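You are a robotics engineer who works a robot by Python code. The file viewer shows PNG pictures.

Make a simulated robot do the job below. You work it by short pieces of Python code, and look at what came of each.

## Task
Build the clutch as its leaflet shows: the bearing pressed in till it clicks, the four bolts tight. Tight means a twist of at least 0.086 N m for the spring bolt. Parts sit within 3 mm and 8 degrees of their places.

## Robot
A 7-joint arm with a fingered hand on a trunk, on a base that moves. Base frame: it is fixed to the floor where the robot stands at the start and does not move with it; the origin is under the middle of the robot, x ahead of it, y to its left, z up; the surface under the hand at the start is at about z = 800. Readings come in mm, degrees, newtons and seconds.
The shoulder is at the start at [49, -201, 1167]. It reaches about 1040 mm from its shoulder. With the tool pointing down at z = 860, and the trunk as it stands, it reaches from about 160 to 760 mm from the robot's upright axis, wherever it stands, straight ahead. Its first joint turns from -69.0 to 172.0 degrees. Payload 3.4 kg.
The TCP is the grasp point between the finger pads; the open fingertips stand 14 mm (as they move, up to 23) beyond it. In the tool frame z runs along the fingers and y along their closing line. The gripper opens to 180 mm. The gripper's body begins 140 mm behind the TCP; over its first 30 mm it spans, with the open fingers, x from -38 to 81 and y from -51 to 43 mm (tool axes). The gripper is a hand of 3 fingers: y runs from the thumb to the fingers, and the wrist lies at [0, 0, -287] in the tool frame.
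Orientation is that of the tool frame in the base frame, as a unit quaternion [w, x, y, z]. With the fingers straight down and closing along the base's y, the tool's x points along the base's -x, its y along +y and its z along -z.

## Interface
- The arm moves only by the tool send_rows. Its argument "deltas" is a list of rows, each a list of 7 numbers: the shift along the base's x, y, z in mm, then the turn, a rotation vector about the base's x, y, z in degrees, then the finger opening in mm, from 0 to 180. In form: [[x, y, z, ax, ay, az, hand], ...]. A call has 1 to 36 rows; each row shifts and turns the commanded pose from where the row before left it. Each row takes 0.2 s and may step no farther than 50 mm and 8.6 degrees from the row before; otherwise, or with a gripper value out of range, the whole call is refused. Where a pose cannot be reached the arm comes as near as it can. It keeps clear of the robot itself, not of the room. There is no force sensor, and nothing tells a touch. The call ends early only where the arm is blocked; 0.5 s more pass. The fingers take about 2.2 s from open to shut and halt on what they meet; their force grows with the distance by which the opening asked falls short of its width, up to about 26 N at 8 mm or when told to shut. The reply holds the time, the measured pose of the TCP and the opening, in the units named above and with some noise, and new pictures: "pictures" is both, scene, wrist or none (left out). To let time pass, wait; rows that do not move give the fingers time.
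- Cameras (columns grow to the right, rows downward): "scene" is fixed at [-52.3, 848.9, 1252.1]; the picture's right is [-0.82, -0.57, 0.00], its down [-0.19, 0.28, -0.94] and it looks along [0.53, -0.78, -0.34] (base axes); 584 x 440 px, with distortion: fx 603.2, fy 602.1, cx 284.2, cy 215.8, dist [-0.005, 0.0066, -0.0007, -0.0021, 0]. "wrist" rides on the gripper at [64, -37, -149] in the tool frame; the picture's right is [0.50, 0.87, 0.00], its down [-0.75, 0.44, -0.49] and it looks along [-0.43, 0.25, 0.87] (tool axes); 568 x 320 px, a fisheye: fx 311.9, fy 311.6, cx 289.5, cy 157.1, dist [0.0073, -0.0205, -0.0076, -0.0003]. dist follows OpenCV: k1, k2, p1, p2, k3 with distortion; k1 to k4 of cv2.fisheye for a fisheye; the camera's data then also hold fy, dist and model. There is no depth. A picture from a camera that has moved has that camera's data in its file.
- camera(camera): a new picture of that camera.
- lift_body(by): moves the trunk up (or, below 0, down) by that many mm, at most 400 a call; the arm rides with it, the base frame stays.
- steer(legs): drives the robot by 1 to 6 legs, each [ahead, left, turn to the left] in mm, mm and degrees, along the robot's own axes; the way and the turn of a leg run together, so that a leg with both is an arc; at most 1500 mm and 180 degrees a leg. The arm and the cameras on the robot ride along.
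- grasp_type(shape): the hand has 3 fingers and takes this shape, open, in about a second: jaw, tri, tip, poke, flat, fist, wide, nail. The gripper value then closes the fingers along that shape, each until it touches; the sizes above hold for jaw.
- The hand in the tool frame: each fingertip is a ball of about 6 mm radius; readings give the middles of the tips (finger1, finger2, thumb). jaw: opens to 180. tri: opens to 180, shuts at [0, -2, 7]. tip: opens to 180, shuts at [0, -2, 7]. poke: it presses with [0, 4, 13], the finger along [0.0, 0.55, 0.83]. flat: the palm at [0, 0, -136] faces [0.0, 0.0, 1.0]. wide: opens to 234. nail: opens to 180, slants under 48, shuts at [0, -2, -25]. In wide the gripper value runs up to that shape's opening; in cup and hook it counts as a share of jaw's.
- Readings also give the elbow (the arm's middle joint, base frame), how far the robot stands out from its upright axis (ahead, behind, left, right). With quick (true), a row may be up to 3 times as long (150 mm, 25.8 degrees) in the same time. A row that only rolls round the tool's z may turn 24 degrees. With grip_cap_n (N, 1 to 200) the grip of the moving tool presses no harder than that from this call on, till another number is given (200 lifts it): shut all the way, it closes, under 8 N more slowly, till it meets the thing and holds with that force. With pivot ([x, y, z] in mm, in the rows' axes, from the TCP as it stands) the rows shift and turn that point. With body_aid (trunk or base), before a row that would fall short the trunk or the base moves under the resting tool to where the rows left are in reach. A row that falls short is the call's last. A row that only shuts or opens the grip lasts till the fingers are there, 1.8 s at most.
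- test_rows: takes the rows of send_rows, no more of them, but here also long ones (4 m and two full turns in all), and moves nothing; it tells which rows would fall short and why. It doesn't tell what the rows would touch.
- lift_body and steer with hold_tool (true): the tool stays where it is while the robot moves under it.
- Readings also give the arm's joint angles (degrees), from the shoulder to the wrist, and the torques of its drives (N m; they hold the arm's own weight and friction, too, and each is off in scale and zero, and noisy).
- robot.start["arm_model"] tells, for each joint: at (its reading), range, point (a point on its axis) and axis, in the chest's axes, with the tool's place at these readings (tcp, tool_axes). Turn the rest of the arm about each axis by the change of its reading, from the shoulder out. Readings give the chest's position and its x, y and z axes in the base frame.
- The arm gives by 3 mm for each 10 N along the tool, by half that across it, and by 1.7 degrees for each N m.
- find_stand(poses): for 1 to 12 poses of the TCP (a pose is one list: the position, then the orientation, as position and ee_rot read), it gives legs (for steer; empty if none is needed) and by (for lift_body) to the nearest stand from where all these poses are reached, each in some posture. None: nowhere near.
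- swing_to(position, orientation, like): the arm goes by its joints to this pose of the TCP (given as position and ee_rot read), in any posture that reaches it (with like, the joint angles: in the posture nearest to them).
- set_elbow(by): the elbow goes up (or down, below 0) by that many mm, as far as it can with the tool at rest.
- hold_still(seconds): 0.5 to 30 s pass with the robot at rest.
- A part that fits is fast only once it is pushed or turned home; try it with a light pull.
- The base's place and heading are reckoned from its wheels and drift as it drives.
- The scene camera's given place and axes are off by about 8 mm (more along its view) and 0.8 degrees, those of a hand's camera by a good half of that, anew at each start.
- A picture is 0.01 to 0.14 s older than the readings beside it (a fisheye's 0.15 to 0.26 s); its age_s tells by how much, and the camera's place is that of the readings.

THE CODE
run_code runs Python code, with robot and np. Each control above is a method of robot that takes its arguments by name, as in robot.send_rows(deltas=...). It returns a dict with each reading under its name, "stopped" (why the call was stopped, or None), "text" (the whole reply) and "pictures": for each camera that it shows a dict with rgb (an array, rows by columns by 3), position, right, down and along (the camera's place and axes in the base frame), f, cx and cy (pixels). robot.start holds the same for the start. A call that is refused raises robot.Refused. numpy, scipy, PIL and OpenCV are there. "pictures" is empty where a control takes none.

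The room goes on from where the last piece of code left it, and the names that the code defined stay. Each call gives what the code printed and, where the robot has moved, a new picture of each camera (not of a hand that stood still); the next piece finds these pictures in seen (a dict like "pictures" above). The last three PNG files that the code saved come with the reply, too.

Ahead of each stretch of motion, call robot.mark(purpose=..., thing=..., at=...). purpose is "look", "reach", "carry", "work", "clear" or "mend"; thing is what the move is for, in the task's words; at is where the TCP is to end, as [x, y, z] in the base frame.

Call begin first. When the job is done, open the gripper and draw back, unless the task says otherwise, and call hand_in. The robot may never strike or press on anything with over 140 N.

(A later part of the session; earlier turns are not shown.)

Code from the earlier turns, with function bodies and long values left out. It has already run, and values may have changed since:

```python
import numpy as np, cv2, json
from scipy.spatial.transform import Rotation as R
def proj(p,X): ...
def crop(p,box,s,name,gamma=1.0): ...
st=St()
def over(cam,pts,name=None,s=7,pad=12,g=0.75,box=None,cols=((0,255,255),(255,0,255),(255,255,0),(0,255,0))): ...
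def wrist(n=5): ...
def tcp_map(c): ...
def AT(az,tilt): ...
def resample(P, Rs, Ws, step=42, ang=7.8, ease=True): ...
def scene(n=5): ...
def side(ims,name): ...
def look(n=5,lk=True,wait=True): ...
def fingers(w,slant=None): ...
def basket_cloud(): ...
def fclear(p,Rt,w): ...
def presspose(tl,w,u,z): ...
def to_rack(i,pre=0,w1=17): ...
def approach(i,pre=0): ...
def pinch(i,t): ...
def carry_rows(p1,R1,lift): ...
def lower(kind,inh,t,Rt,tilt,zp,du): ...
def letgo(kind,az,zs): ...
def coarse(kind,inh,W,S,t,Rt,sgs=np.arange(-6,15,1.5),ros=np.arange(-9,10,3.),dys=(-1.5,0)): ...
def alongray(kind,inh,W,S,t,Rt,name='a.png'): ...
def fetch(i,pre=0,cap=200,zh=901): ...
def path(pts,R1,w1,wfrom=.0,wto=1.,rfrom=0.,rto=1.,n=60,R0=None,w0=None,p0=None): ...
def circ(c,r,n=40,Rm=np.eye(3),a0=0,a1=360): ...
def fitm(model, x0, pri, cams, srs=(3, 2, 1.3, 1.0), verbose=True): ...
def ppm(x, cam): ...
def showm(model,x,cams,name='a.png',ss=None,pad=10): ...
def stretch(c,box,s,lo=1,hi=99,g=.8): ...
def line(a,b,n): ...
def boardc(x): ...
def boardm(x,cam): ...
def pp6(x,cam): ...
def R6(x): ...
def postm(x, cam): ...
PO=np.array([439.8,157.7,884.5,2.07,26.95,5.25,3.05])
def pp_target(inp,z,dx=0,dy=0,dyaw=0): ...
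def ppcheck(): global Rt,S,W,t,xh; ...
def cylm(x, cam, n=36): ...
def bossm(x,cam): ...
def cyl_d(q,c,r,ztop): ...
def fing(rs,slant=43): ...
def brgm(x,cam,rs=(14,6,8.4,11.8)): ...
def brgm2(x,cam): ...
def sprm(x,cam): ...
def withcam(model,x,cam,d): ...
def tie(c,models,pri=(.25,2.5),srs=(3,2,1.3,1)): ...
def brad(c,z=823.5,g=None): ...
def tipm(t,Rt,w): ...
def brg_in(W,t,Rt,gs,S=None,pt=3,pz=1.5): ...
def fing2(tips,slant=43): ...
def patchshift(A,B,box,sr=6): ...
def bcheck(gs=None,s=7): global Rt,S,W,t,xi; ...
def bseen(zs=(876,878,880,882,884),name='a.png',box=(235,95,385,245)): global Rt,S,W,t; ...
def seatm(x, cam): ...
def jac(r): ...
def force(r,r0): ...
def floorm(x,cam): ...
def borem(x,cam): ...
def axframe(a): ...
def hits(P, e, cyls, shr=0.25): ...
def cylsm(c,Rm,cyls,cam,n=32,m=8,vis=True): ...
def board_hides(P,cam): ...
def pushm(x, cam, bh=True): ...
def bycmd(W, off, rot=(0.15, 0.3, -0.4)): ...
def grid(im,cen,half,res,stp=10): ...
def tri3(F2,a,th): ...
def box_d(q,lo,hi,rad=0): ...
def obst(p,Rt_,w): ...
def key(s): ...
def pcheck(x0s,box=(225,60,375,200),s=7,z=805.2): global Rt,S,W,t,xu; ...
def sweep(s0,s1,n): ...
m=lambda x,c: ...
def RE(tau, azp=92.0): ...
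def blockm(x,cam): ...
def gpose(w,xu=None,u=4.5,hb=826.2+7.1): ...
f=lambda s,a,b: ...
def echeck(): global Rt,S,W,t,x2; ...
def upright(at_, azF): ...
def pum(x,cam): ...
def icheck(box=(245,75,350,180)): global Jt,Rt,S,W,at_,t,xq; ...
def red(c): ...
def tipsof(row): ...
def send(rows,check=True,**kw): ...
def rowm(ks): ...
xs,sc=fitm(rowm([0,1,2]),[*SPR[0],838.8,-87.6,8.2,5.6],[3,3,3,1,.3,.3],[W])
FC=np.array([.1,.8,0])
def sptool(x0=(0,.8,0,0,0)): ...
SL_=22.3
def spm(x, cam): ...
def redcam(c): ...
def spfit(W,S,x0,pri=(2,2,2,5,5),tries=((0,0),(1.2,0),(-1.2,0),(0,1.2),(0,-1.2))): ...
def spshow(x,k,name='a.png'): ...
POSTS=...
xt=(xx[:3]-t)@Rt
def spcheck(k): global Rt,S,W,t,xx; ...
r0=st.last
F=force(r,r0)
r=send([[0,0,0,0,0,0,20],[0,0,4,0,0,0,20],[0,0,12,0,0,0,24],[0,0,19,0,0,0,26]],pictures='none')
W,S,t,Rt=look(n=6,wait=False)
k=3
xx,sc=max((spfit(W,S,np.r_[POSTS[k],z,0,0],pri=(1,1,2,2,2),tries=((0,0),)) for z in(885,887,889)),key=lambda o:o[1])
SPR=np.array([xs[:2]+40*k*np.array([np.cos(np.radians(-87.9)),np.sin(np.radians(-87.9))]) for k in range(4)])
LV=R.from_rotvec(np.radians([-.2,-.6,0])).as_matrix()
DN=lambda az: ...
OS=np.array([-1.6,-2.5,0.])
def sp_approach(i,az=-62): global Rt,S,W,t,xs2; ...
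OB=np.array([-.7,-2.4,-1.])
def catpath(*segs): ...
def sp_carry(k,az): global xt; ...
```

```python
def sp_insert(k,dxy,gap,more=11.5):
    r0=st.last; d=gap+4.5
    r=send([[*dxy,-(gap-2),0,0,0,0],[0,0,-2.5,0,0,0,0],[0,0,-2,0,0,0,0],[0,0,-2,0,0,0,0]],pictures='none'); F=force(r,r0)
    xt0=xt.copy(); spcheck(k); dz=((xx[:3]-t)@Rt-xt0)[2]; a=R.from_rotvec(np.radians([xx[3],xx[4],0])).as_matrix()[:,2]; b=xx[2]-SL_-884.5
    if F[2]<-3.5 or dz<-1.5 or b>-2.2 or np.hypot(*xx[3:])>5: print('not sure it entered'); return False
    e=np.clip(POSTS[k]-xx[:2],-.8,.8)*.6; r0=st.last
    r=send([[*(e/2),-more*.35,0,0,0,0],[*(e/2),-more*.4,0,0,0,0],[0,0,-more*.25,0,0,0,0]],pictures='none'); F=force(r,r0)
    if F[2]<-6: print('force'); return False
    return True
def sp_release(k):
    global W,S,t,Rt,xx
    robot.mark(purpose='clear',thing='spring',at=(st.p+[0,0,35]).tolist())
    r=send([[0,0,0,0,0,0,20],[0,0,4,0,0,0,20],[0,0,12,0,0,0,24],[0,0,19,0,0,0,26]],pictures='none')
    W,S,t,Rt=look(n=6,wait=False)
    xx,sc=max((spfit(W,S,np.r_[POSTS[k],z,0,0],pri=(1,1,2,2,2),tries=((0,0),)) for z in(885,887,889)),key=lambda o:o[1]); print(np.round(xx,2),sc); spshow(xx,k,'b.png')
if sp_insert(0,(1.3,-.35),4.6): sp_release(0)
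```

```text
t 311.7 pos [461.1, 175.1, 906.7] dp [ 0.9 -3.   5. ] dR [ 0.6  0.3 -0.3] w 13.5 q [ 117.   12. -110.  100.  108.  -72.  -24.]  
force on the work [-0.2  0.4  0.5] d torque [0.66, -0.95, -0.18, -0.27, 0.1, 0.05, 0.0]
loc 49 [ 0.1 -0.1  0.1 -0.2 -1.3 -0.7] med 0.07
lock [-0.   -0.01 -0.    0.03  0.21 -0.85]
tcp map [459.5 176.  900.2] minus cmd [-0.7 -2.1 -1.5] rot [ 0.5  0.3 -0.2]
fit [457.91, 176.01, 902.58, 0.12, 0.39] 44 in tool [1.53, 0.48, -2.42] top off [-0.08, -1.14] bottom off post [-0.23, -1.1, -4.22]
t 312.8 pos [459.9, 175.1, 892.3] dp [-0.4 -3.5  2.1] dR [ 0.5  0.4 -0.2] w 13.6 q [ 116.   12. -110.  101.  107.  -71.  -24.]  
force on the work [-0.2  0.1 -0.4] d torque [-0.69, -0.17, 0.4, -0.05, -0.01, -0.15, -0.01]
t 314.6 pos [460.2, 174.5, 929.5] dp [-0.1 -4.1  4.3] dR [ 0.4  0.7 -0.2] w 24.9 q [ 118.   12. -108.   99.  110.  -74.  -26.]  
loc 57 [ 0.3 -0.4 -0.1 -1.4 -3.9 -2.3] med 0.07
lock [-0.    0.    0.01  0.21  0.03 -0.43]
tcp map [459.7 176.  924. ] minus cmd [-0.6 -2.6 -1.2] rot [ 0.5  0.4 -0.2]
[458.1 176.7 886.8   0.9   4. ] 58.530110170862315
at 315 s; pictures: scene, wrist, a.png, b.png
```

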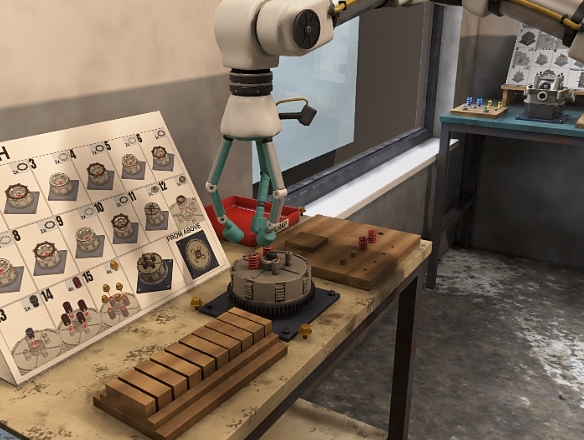

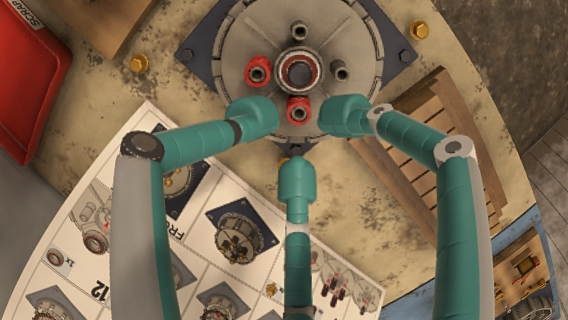

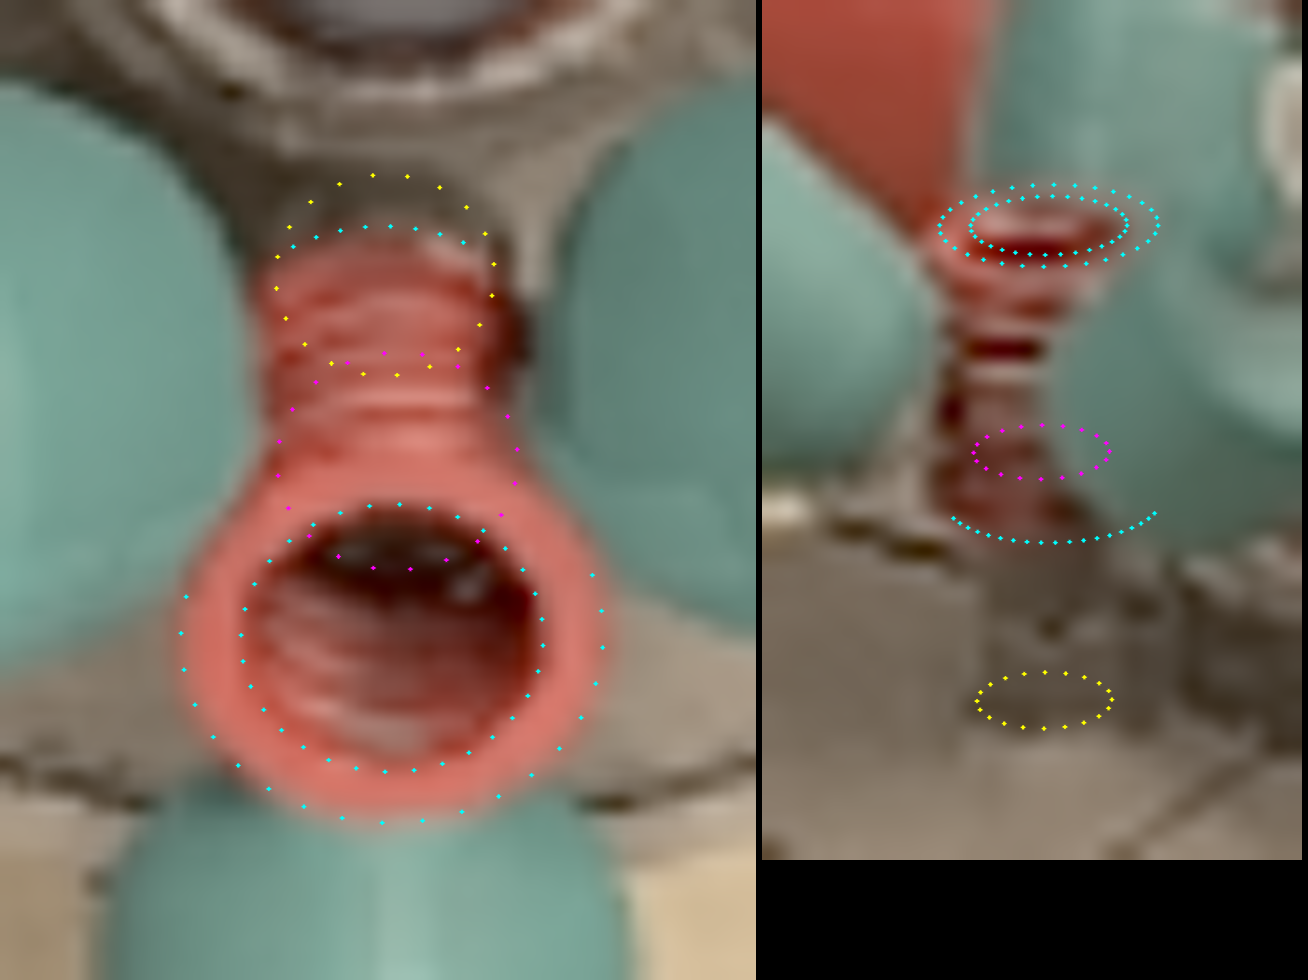

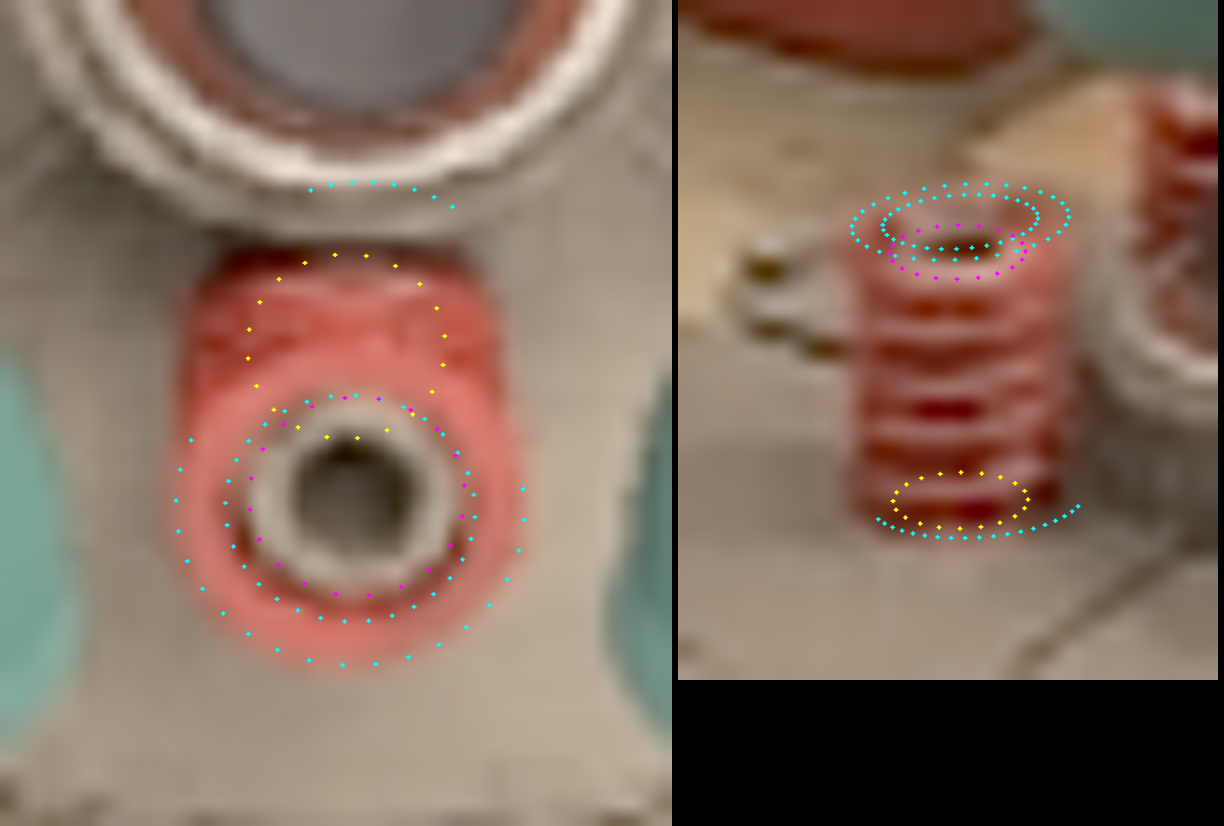

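```python
OS=np.array([-1.6,-2.6,-.4]); sp_approach(2,az=-113)
```

```text
t 317.3 pos [405.2, -87.3, 868.5] dp [-0.7 -4.2  3.3] dR [ 0.6  0.2 -0.2] w 25.0 q [ 125.   48. -125.  127.   98.  -69.    5.]  
[405.8 -85.3 838.  -91.1   8.2   5.8] 27 spring top in tool [-1.2  0.9 26.8]
Traceback (most recent call last):
  File "code160", line 1, in <module>
    OS=np.array([-1.6,-2.6,-.4]); sp_approach(2,az=-113)
                                  ~~~~~~~~~~~^^^^^^^^^^^
  File "code157", line 13, in sp_approach
    assert sc>20*len(ks) and np.linalg.norm(xs2[:3]-np.r_[SPR[i],838.8])<4.5
           ^^^^^^^^^^^^^^^^^^^^^^^^^^^^^^^^^^^^^^^^^^^^^^^^^^^^^^^^^^^^^^^^^
AssertionError
at 317 s; pictures: scene, wrist
```

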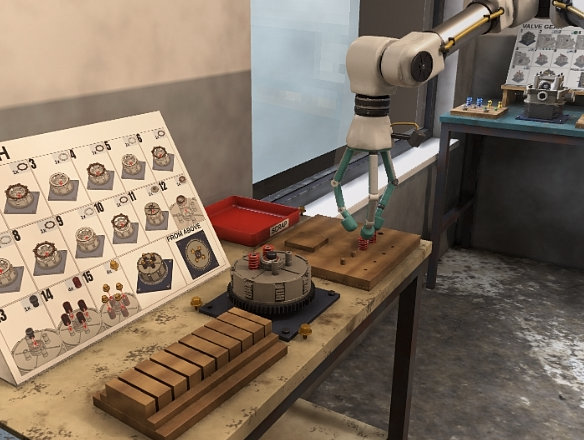

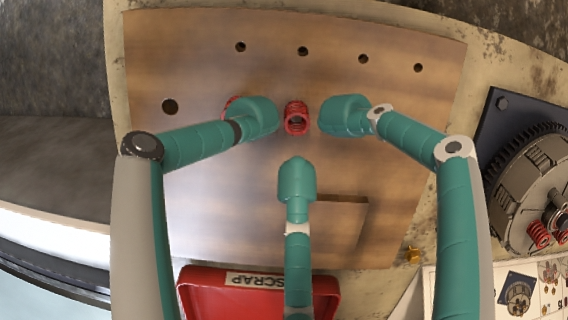

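```python
def sp_down(i):
    global W,S,t,Rt,xs2
    W=bycmd(wrist(8),OS,rot=(.4,.45,-.3)); t,Rt=tcp_map(W); ks=[0]
    xs2,sc=max((fitm(rowm(ks),[*(SPR[i]+d),838.9,-87.9,8.16,5.84],[3,3,.01,1,.01,.01],[W],verbose=False) for d in((0,0),(1.5,0),(-1.5,0),(0,1.5),(0,-1.5))),key=lambda o:o[1])
    print(np.round(xs2,2),round(sc),'spring top in tool',(xs2[:3]-t)@Rt); im=over(W,[rowm(ks)(xs2,W)[0]],s=10,g=.6)
    assert sc>20 and np.linalg.norm(xs2[:3]-np.r_[SPR[i],838.8])<3
    pg=st.p+(xs2[:3]-Rt@(FC+[0,0,1.])-t); print(pg-st.p)
    P,Rs,Ws=path([pg+[0,0,14],pg],st.R,26); send(resample(P,Rs,Ws,step=10),pictures='none')
    W=wrist(6); S=scene(6); us=proj(S,xs2[None,:3])[0].astype(int)
    side([im,crop(W,(260,105,340,185),8,None,.6),crop(S,(us[0]-24,us[1]-22,us[0]+24,us[1]+22),14,None,.6)],'a.png')
sp_down(2)
```

```text
[405.5 -85.3 838.9 -87.9   8.2   5.8] 24 spring top in tool [-0.9  0.7 25.9]
[  0.9  -0.4 -24.9]
t 318.6 pos [405.9, -86.7, 842.1] dp [-1.  -3.2  1.8] dR [ 0.4  0.3 -0.2] w 25.0 q [ 119.   49. -123.  127.   93.  -69.    6.]
at 319 s; pictures: scene, wrist, a.png
```

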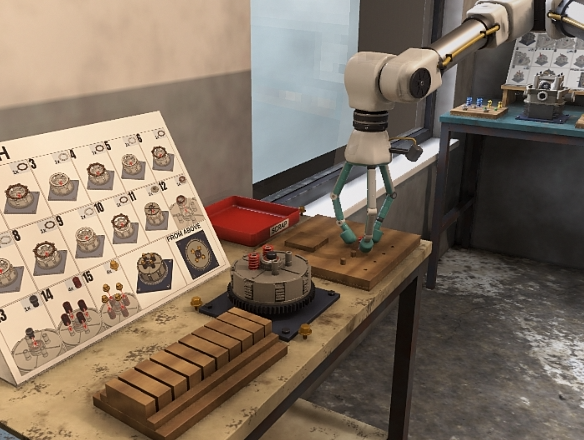

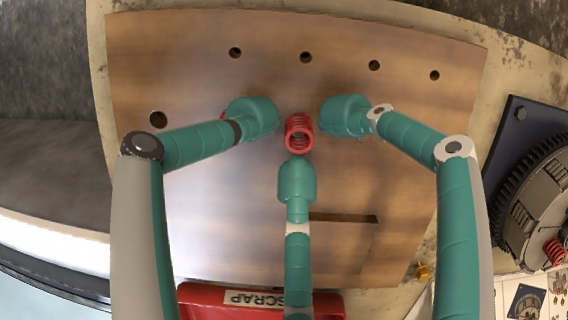

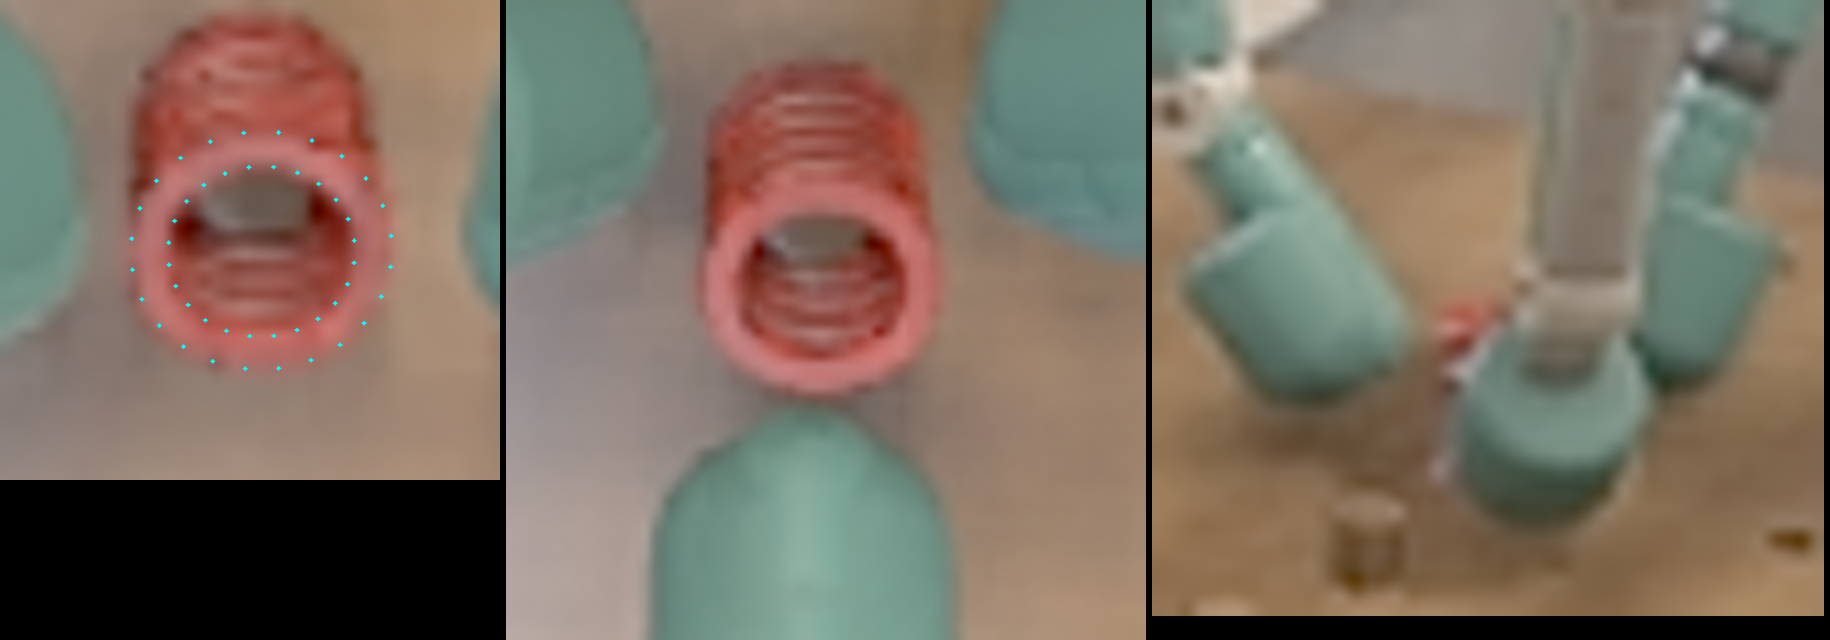

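```python
sp_carry(2,-140)
x_,sc=max((fitm(spm,np.r_[t+Rt@np.array([dx,1+dy,-1.6]),0,0],[2,2,.05,3,3],[W],srs=(2.5,1.6,1.2,1),verbose=False) for dx,dy in((0,0),(1,0),(-1,0),(0,1),(0,-1))),key=lambda o:o[1]); print(x_,sc,(x_[:3]-t)@Rt,x_[:2]-POSTS[2])
xp,sc=fitm(postm,np.r_[439.6,157.45,884.5,1.97,PO[4:]],[1,1,.1,.1,.01,.01,.01],[W],srs=(1.6,1.2,1))
```

```text
t 319.8 pos [405.2, -87.8, 843.9] dp [-1.7 -4.3  3.6] dR [ 0.4  0.3 -0.2] w 12.9 q [ 119.   49. -123.  127.   94.  -69.    6.]  
[[13.4, 6.7, 7.2], [-10.4, 6.6, 6.9], [-0.2, -11.4, 7.4]]
t 323.2 pos [419.9, 136.5, 914.0] dp [-1.1 -3.   3.2] dR [ 0.7 -0.2  0.1] w 13.4 q [ 122.   18. -112.  113.  108.  -69.   46.]  
[[12.1, 6.6, 7.1], [-10.4, 6.6, 6.9], [0.2, -11.1, 7.0]]
loc 42 [-0.1 -0.1  0.  -2.6  1.  -0.8] med 0.05
lock [-0.02  0.01  0.02 -0.09  0.08 -0.32]
tcp map [419.1 138.1 910.5] minus cmd [-1.9 -1.4 -0.3] rot [ 0.5 -0.1 -0. ]
fit [420.1, 139.71, 909.92, -0.07, -0.99] 37 in tool [0.61, 1.8, 0.59] top off [-1.11, 1.96] bottom off post [-0.72, 1.93, 3.12]
[419.1 139.9 912.1  -0.   -1.5] 26.517421417192697 [ 1.4  1.2 -1.6] [-2.1  2.2]
fit [439.56 157.27 884.48   2.49  26.95   5.25   3.05] score 36 of 60
at 323 s; pictures: scene, wrist, a.png
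```

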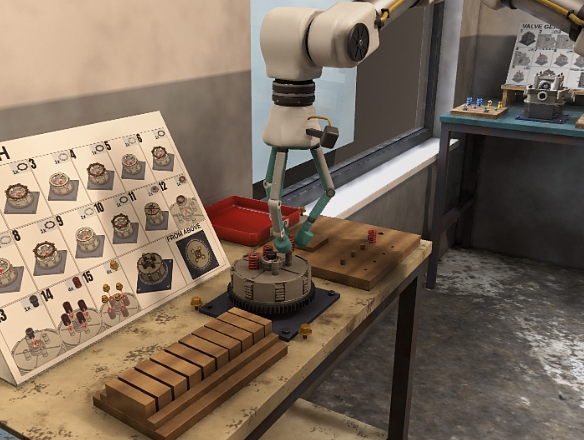

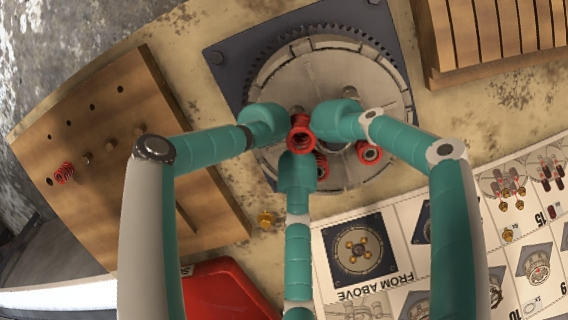

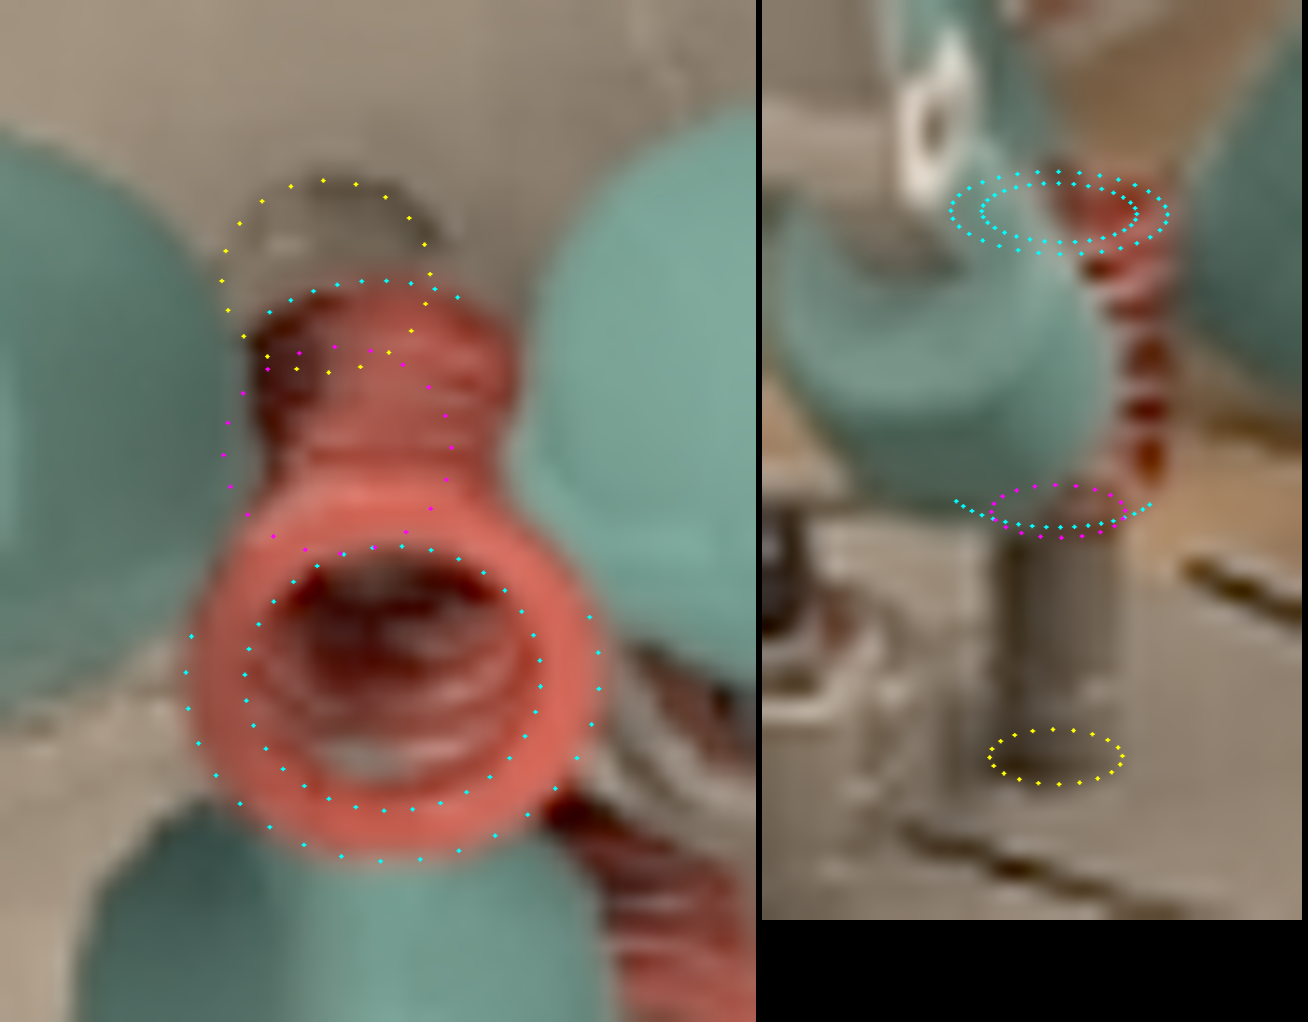

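```python
xt=np.array([1.,1.5,-.4])
if sp_insert(2,(1.4,-1.75),4.1,more=12): sp_release(2)
```

```text
t 324.3 pos [420.9, 133.6, 905.1] dp [-1.5 -4.2  2.9] dR [ 0.7 -0.2  0.1] w 13.4 q [ 121.   18. -112.  113.  107.  -69.   47.]  
force on the work [-0.1  0.6 -1. ] d torque [-0.62, -0.74, 0.1, 0.1, 0.01, 0.0, -0.07]
loc 44 [-0.1 -0.1 -0.  -2.3  1.   0.5] med 0.06
lock [-0.02  0.01  0.01 -0.19 -0.01 -0.28]
tcp map [420.3 136.  902.8] minus cmd [-2.1 -1.8  0.6] rot [ 0.5 -0.1 -0. ]
fit [421.88, 137.51, 900.97, 0.05, -0.54] 37 in tool [0.17, 2.19, 1.83] top off [0.67, -0.24] bottom off post [0.88, -0.22, -5.83]
t 325.3 pos [422.2, 133.3, 893.1] dp [ 0.2 -4.6  2.9] dR [ 0.7 -0.2  0.1] w 13.4 q [ 120.   18. -114.  113.  106.  -67.   47.]  
force on the work [-0.2 -0.7  0.8] d torque [0.8, 0.44, -0.56, -0.07, 0.18, 0.04, -0.03]
t 327.8 pos [421.0, 132.5, 929.9] dp [-1.  -5.4  4.7] dR [ 0.5  0.2 -0.1] w 26.4 q [ 123.   19. -110.  112.  110.  -71.   45.]  
loc 49 [-0.1 -0.   0.1 -2.8  1.1 -1.5] med 0.06
lock [-0.01  0.03  0.01 -0.22  0.06 -0.09]
tcp map [420.4 135.8 924.9] minus cmd [-1.6 -2.1 -0.3] rot [0.4 0.3 0. ]
[421.6 137.2 884.6   0.3   0.1] 57.5543227792638
at 328 s; pictures: scene, wrist, a.png, b.png
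```

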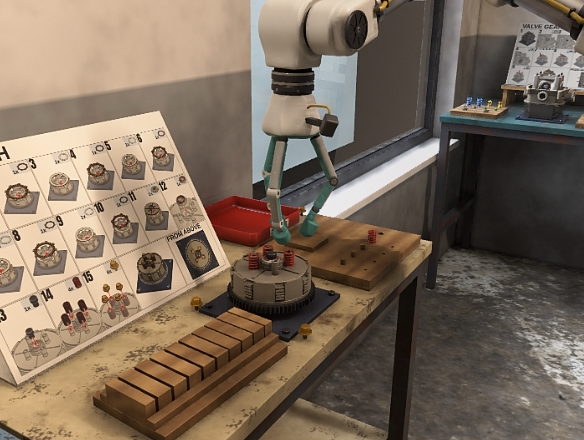

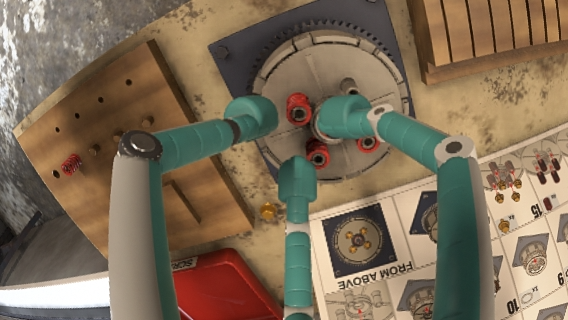

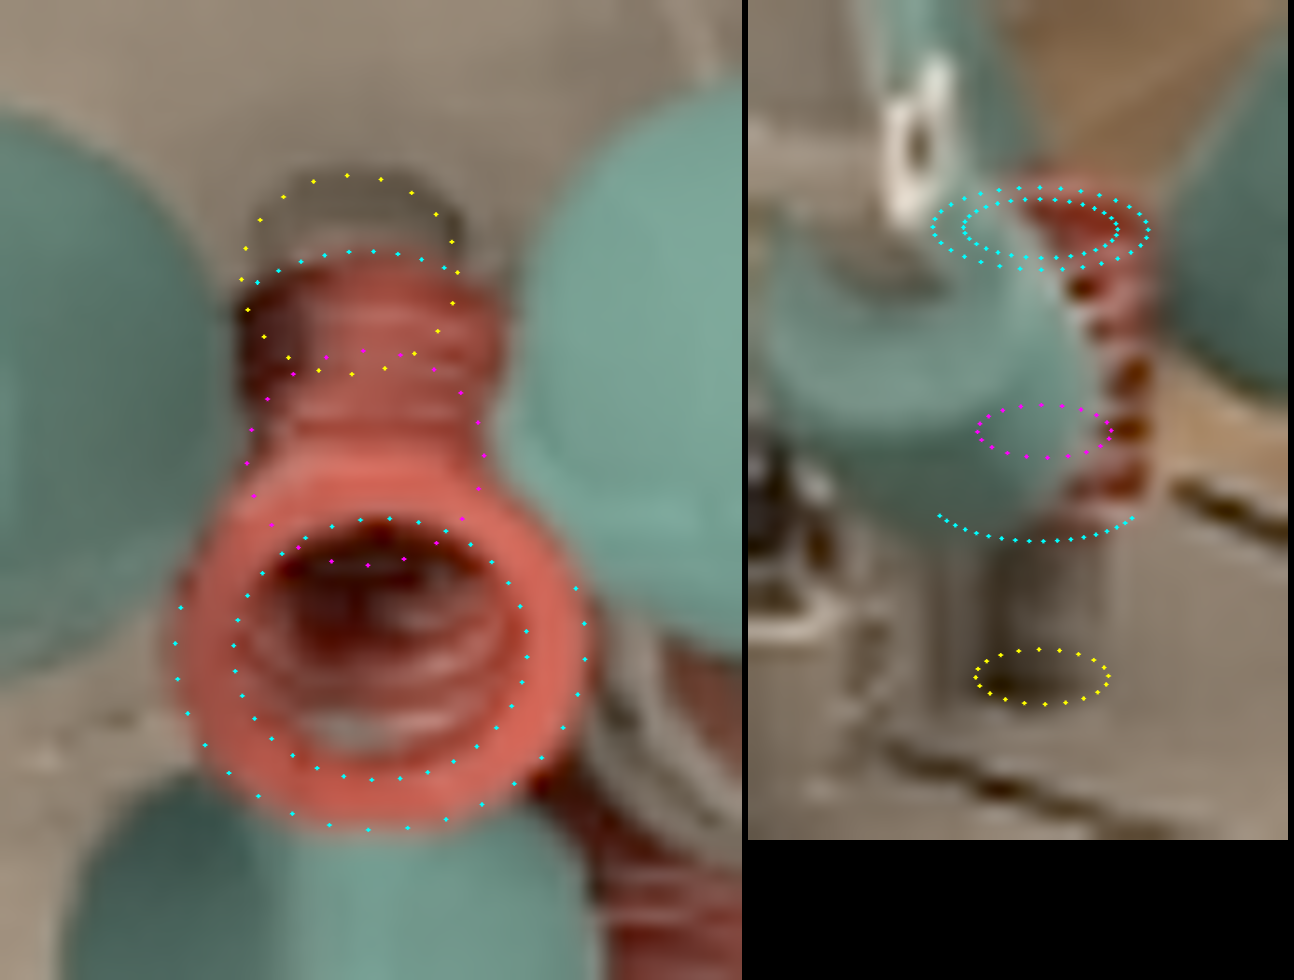

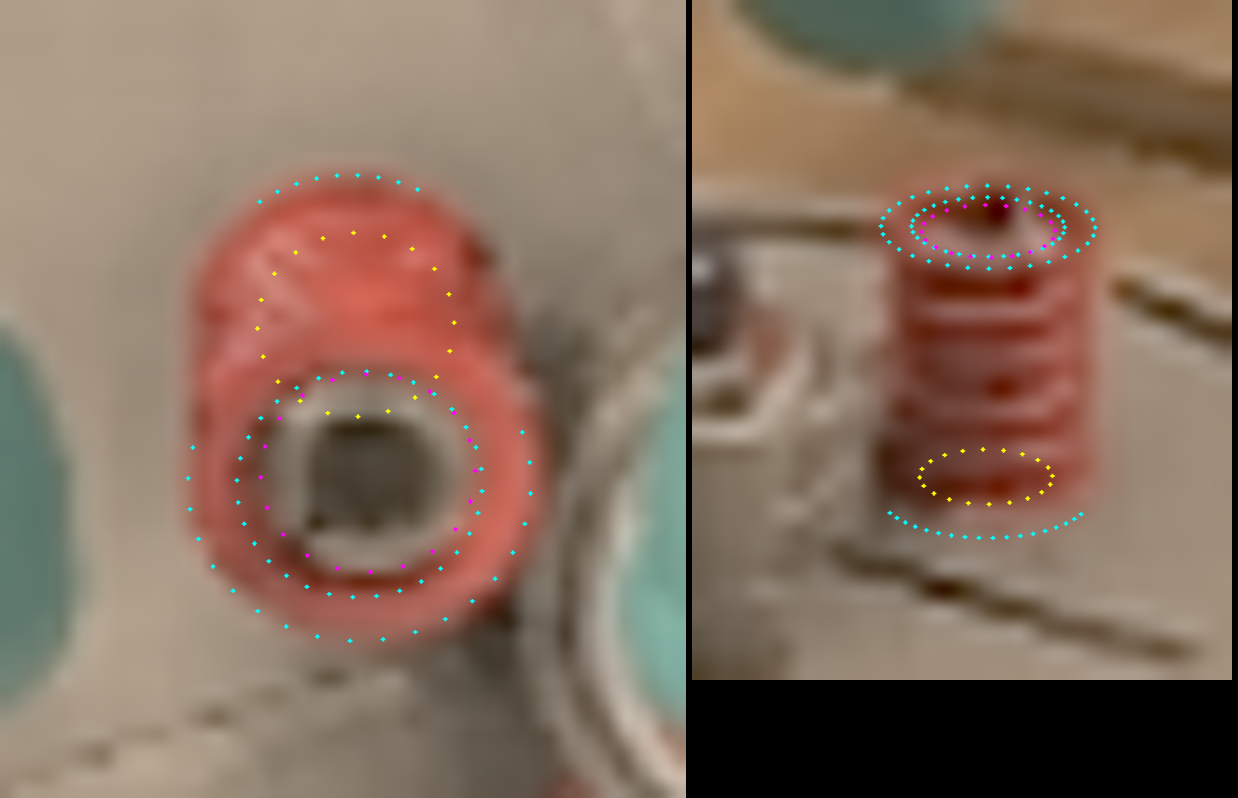

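```python
def sp_hover(i,az):
    p1=np.r_[SPR[i],838.8+26]-OS-DN(az)@FC
    robot.mark(purpose='reach',thing='spring',at=(p1-[0,0,25]).tolist())
    P,Rs,Ws=path([np.r_[st.p[:2]*.6+p1[:2]*.4,935],np.r_[p1[:2],925],p1],DN(az),26); send(resample(P,Rs,Ws,step=32),pictures='none')
SPR[3]+=[.6,-.3]; sp_hover(3,-92); sp_down(3)
```

```text
t 331.2 pos [408.0, -128.0, 869.9] dp [-0.3 -4.6  4.7] dR [ 0.4  0.6 -0.1] w 26.5 q [ 120.   55. -120.  126.   95.  -74.  -21.]  
[ 407.1 -124.2  838.9  -87.9    8.2    5.8] 29 spring top in tool [-0.3  1.7 25.9]
[  0.5   1.  -24.9]
t 332.5 pos [407.8, -124.7, 844.7] dp [-1.  -2.3  4.4] dR [ 0.4  0.6 -0.1] w 26.5 q [ 117.   54. -121.  126.   92.  -72.  -20.]
at 332 s; pictures: scene, wrist, a.png
```

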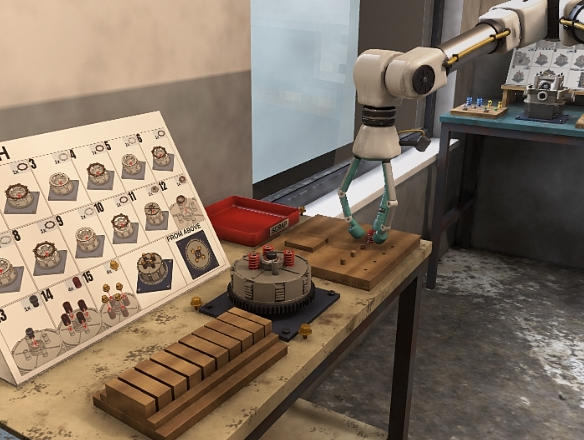

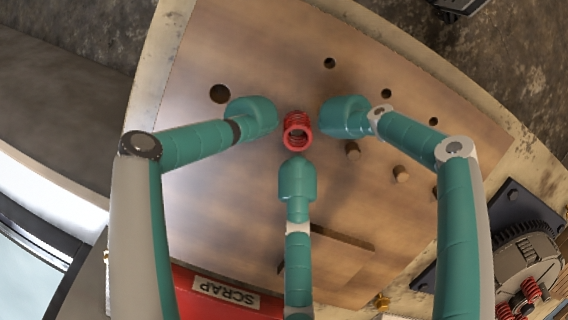

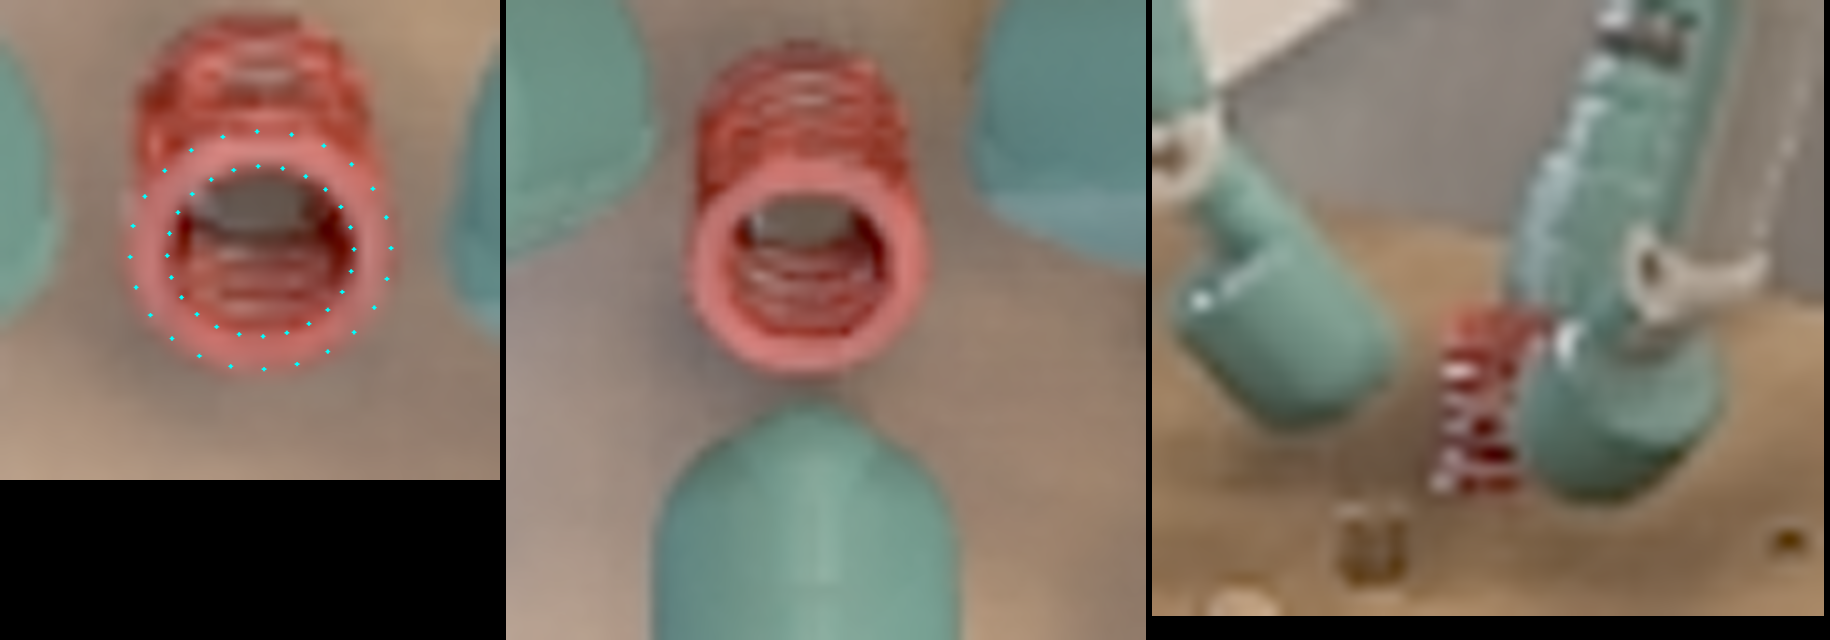

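```python
OB=np.array([-1.6,-2.,-.7]); sp_carry(1,-92)
```

```text
t 333.9 pos [408.0, -125.7, 844.4] dp [-0.8 -3.3  4.1] dR [ 0.5  0.6 -0.1] w 14.8 q [ 117.   54. -121.  126.   92.  -72.  -20.]  
[[12.5, 7.1, 5.7], [-10.1, 6.0, 7.5], [-0.6, -12.5, 6.9]]
t 337.8 pos [419.8, 173.9, 914.3] dp [-1.6 -2.8  3.8] dR [ 0.5  0.4 -0.1] w 15.5 q [ 118.   14. -108.  108.  107.  -72.    0.]  
[[12.5, 7.1, 5.7], [-10.1, 6.0, 7.5], [-0.6, -12.5, 6.9]]
loc 41 [-0.1  0.   0.1 -2.8 -2.7  1.1] med 0.06
lock [ 0.    0.01 -0.    0.1  -0.06 -0.35]
tcp map [419.3 174.5 911.9] minus cmd [-2.1 -2.3  1.4] rot [ 0.4  0.5 -0.1]
fit [417.94, 175.54, 910.81, 1.81, -0.74] 42 in tool [1.39, 1.0, 1.11] top off [-1.96, -0.3] bottom off post [-1.67, 0.41, 4.03]
at 338 s; pictures: scene, wrist, a.png
```

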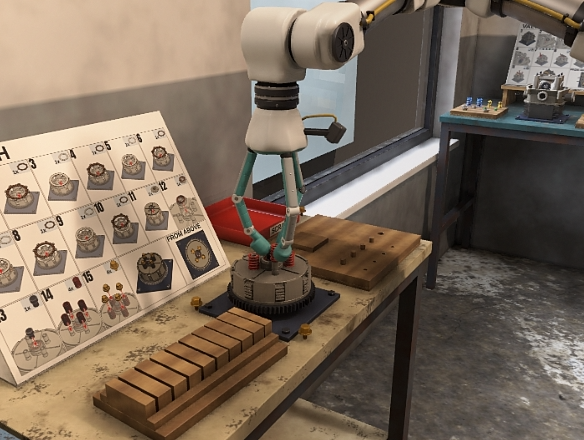

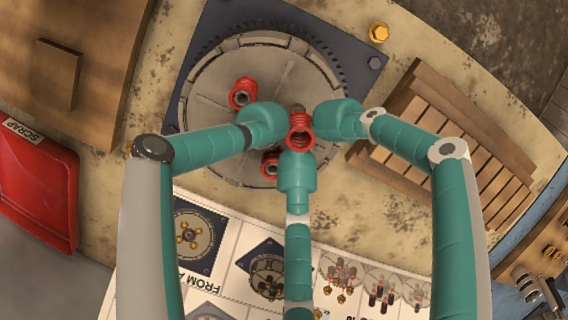

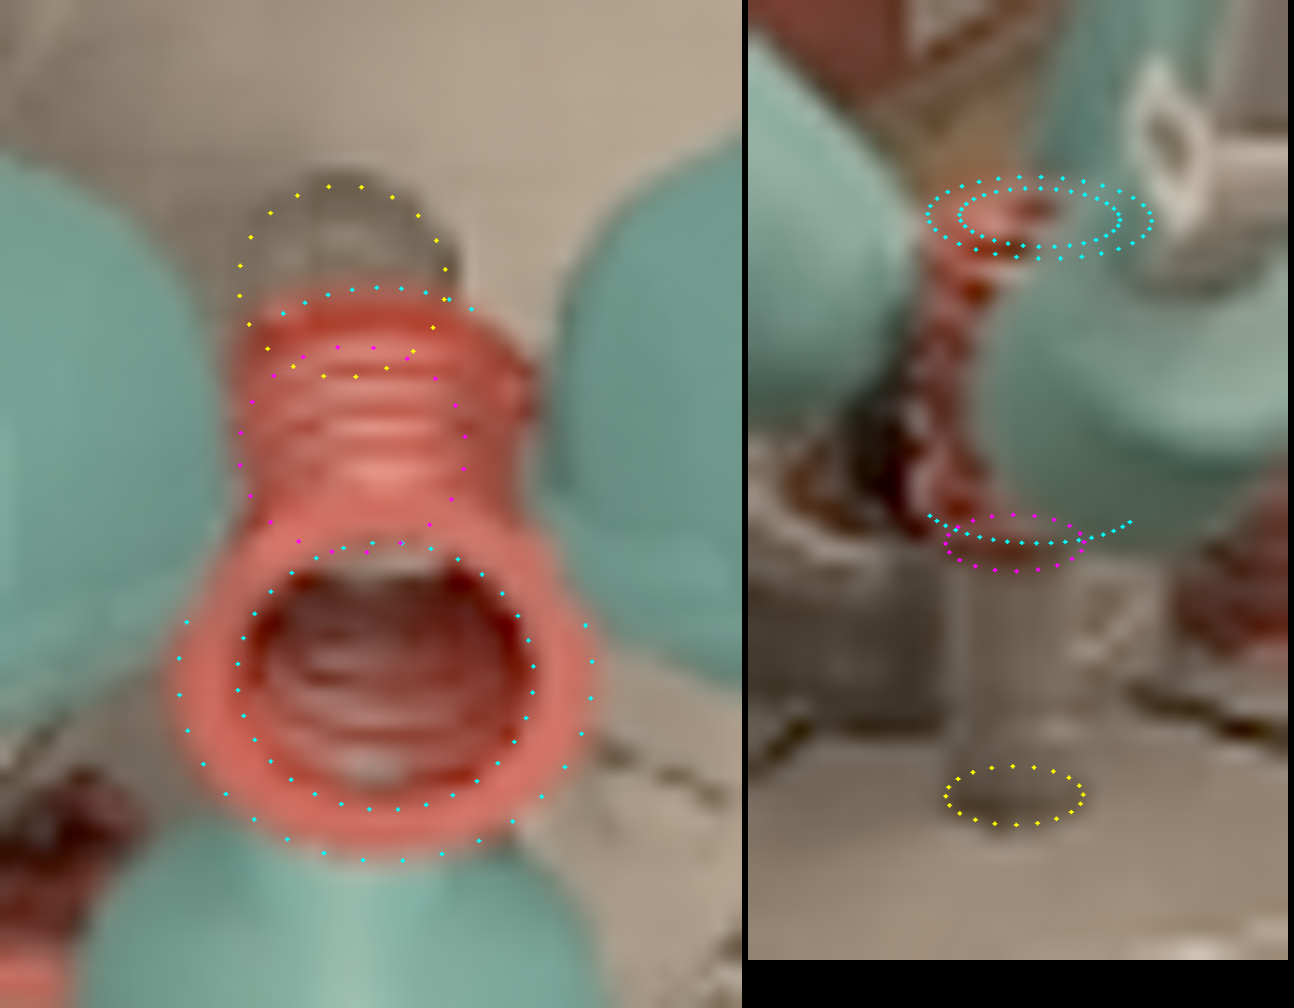

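```python
if sp_insert(1,(1.15,-.4),4.0,more=11): sp_release(1)
```

```text
t 339.1 pos [420.5, 172.9, 907.0] dp [-2.  -3.4  5. ] dR [ 0.5  0.3 -0.2] w 15.5 q [ 117.   14. -108.  108.  106.  -72.    0.]  
force on the work [-0.1  0.3  0.1] d torque [-0.09, -0.29, 0.3, -0.06, -0.03, -0.01, 0.0]
loc 39 [-0.  -0.1  0.  -0.9 -1.1  0.8] med 0.07
lock [ 0.01 -0.   -0.    0.12 -0.17 -0.85]
tcp map [421.4 174.3 902.8] minus cmd [-1.1 -2.   0.8] rot [ 0.6  0.3 -0.1]
fit [420.05, 175.22, 901.99, 0.19, -1.9] 45 in tool [1.43, 0.84, 0.85] top off [0.15, -0.62] bottom off post [0.89, -0.55, -4.79]
t 340.3 pos [422.3, 172.6, 895.4] dp [-0.1 -4.1  4.4] dR [ 0.4  0.3 -0.1] w 15.5 q [ 117.   13. -110.  108.  106.  -70.    0.]  
force on the work [-0.5 -0.4  0.8] d torque [0.38, 0.07, -0.03, -0.03, 0.19, -0.06, -0.1]
t 342.1 pos [421.4, 173.3, 930.5] dp [-1.  -3.4  4.5] dR [ 0.7  0.2 -0.1] w 26.5 q [ 119.   14. -107.  108.  109.  -73.   -0.]  
loc 46 [-0.   0.   0.  -2.8 -0.1  0.4] med 0.07
lock [-0.01  0.02 -0.    0.06  0.07 -0.25]
tcp map [420.3 174.7 926.8] minus cmd [-2.1 -2.   0.8] rot [ 0.6  0.3 -0.1]
[420.  175.7 886.4   5.7   4.8] 63.31828240274166
at 342 s; pictures: scene, wrist, a.png, b.png
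```

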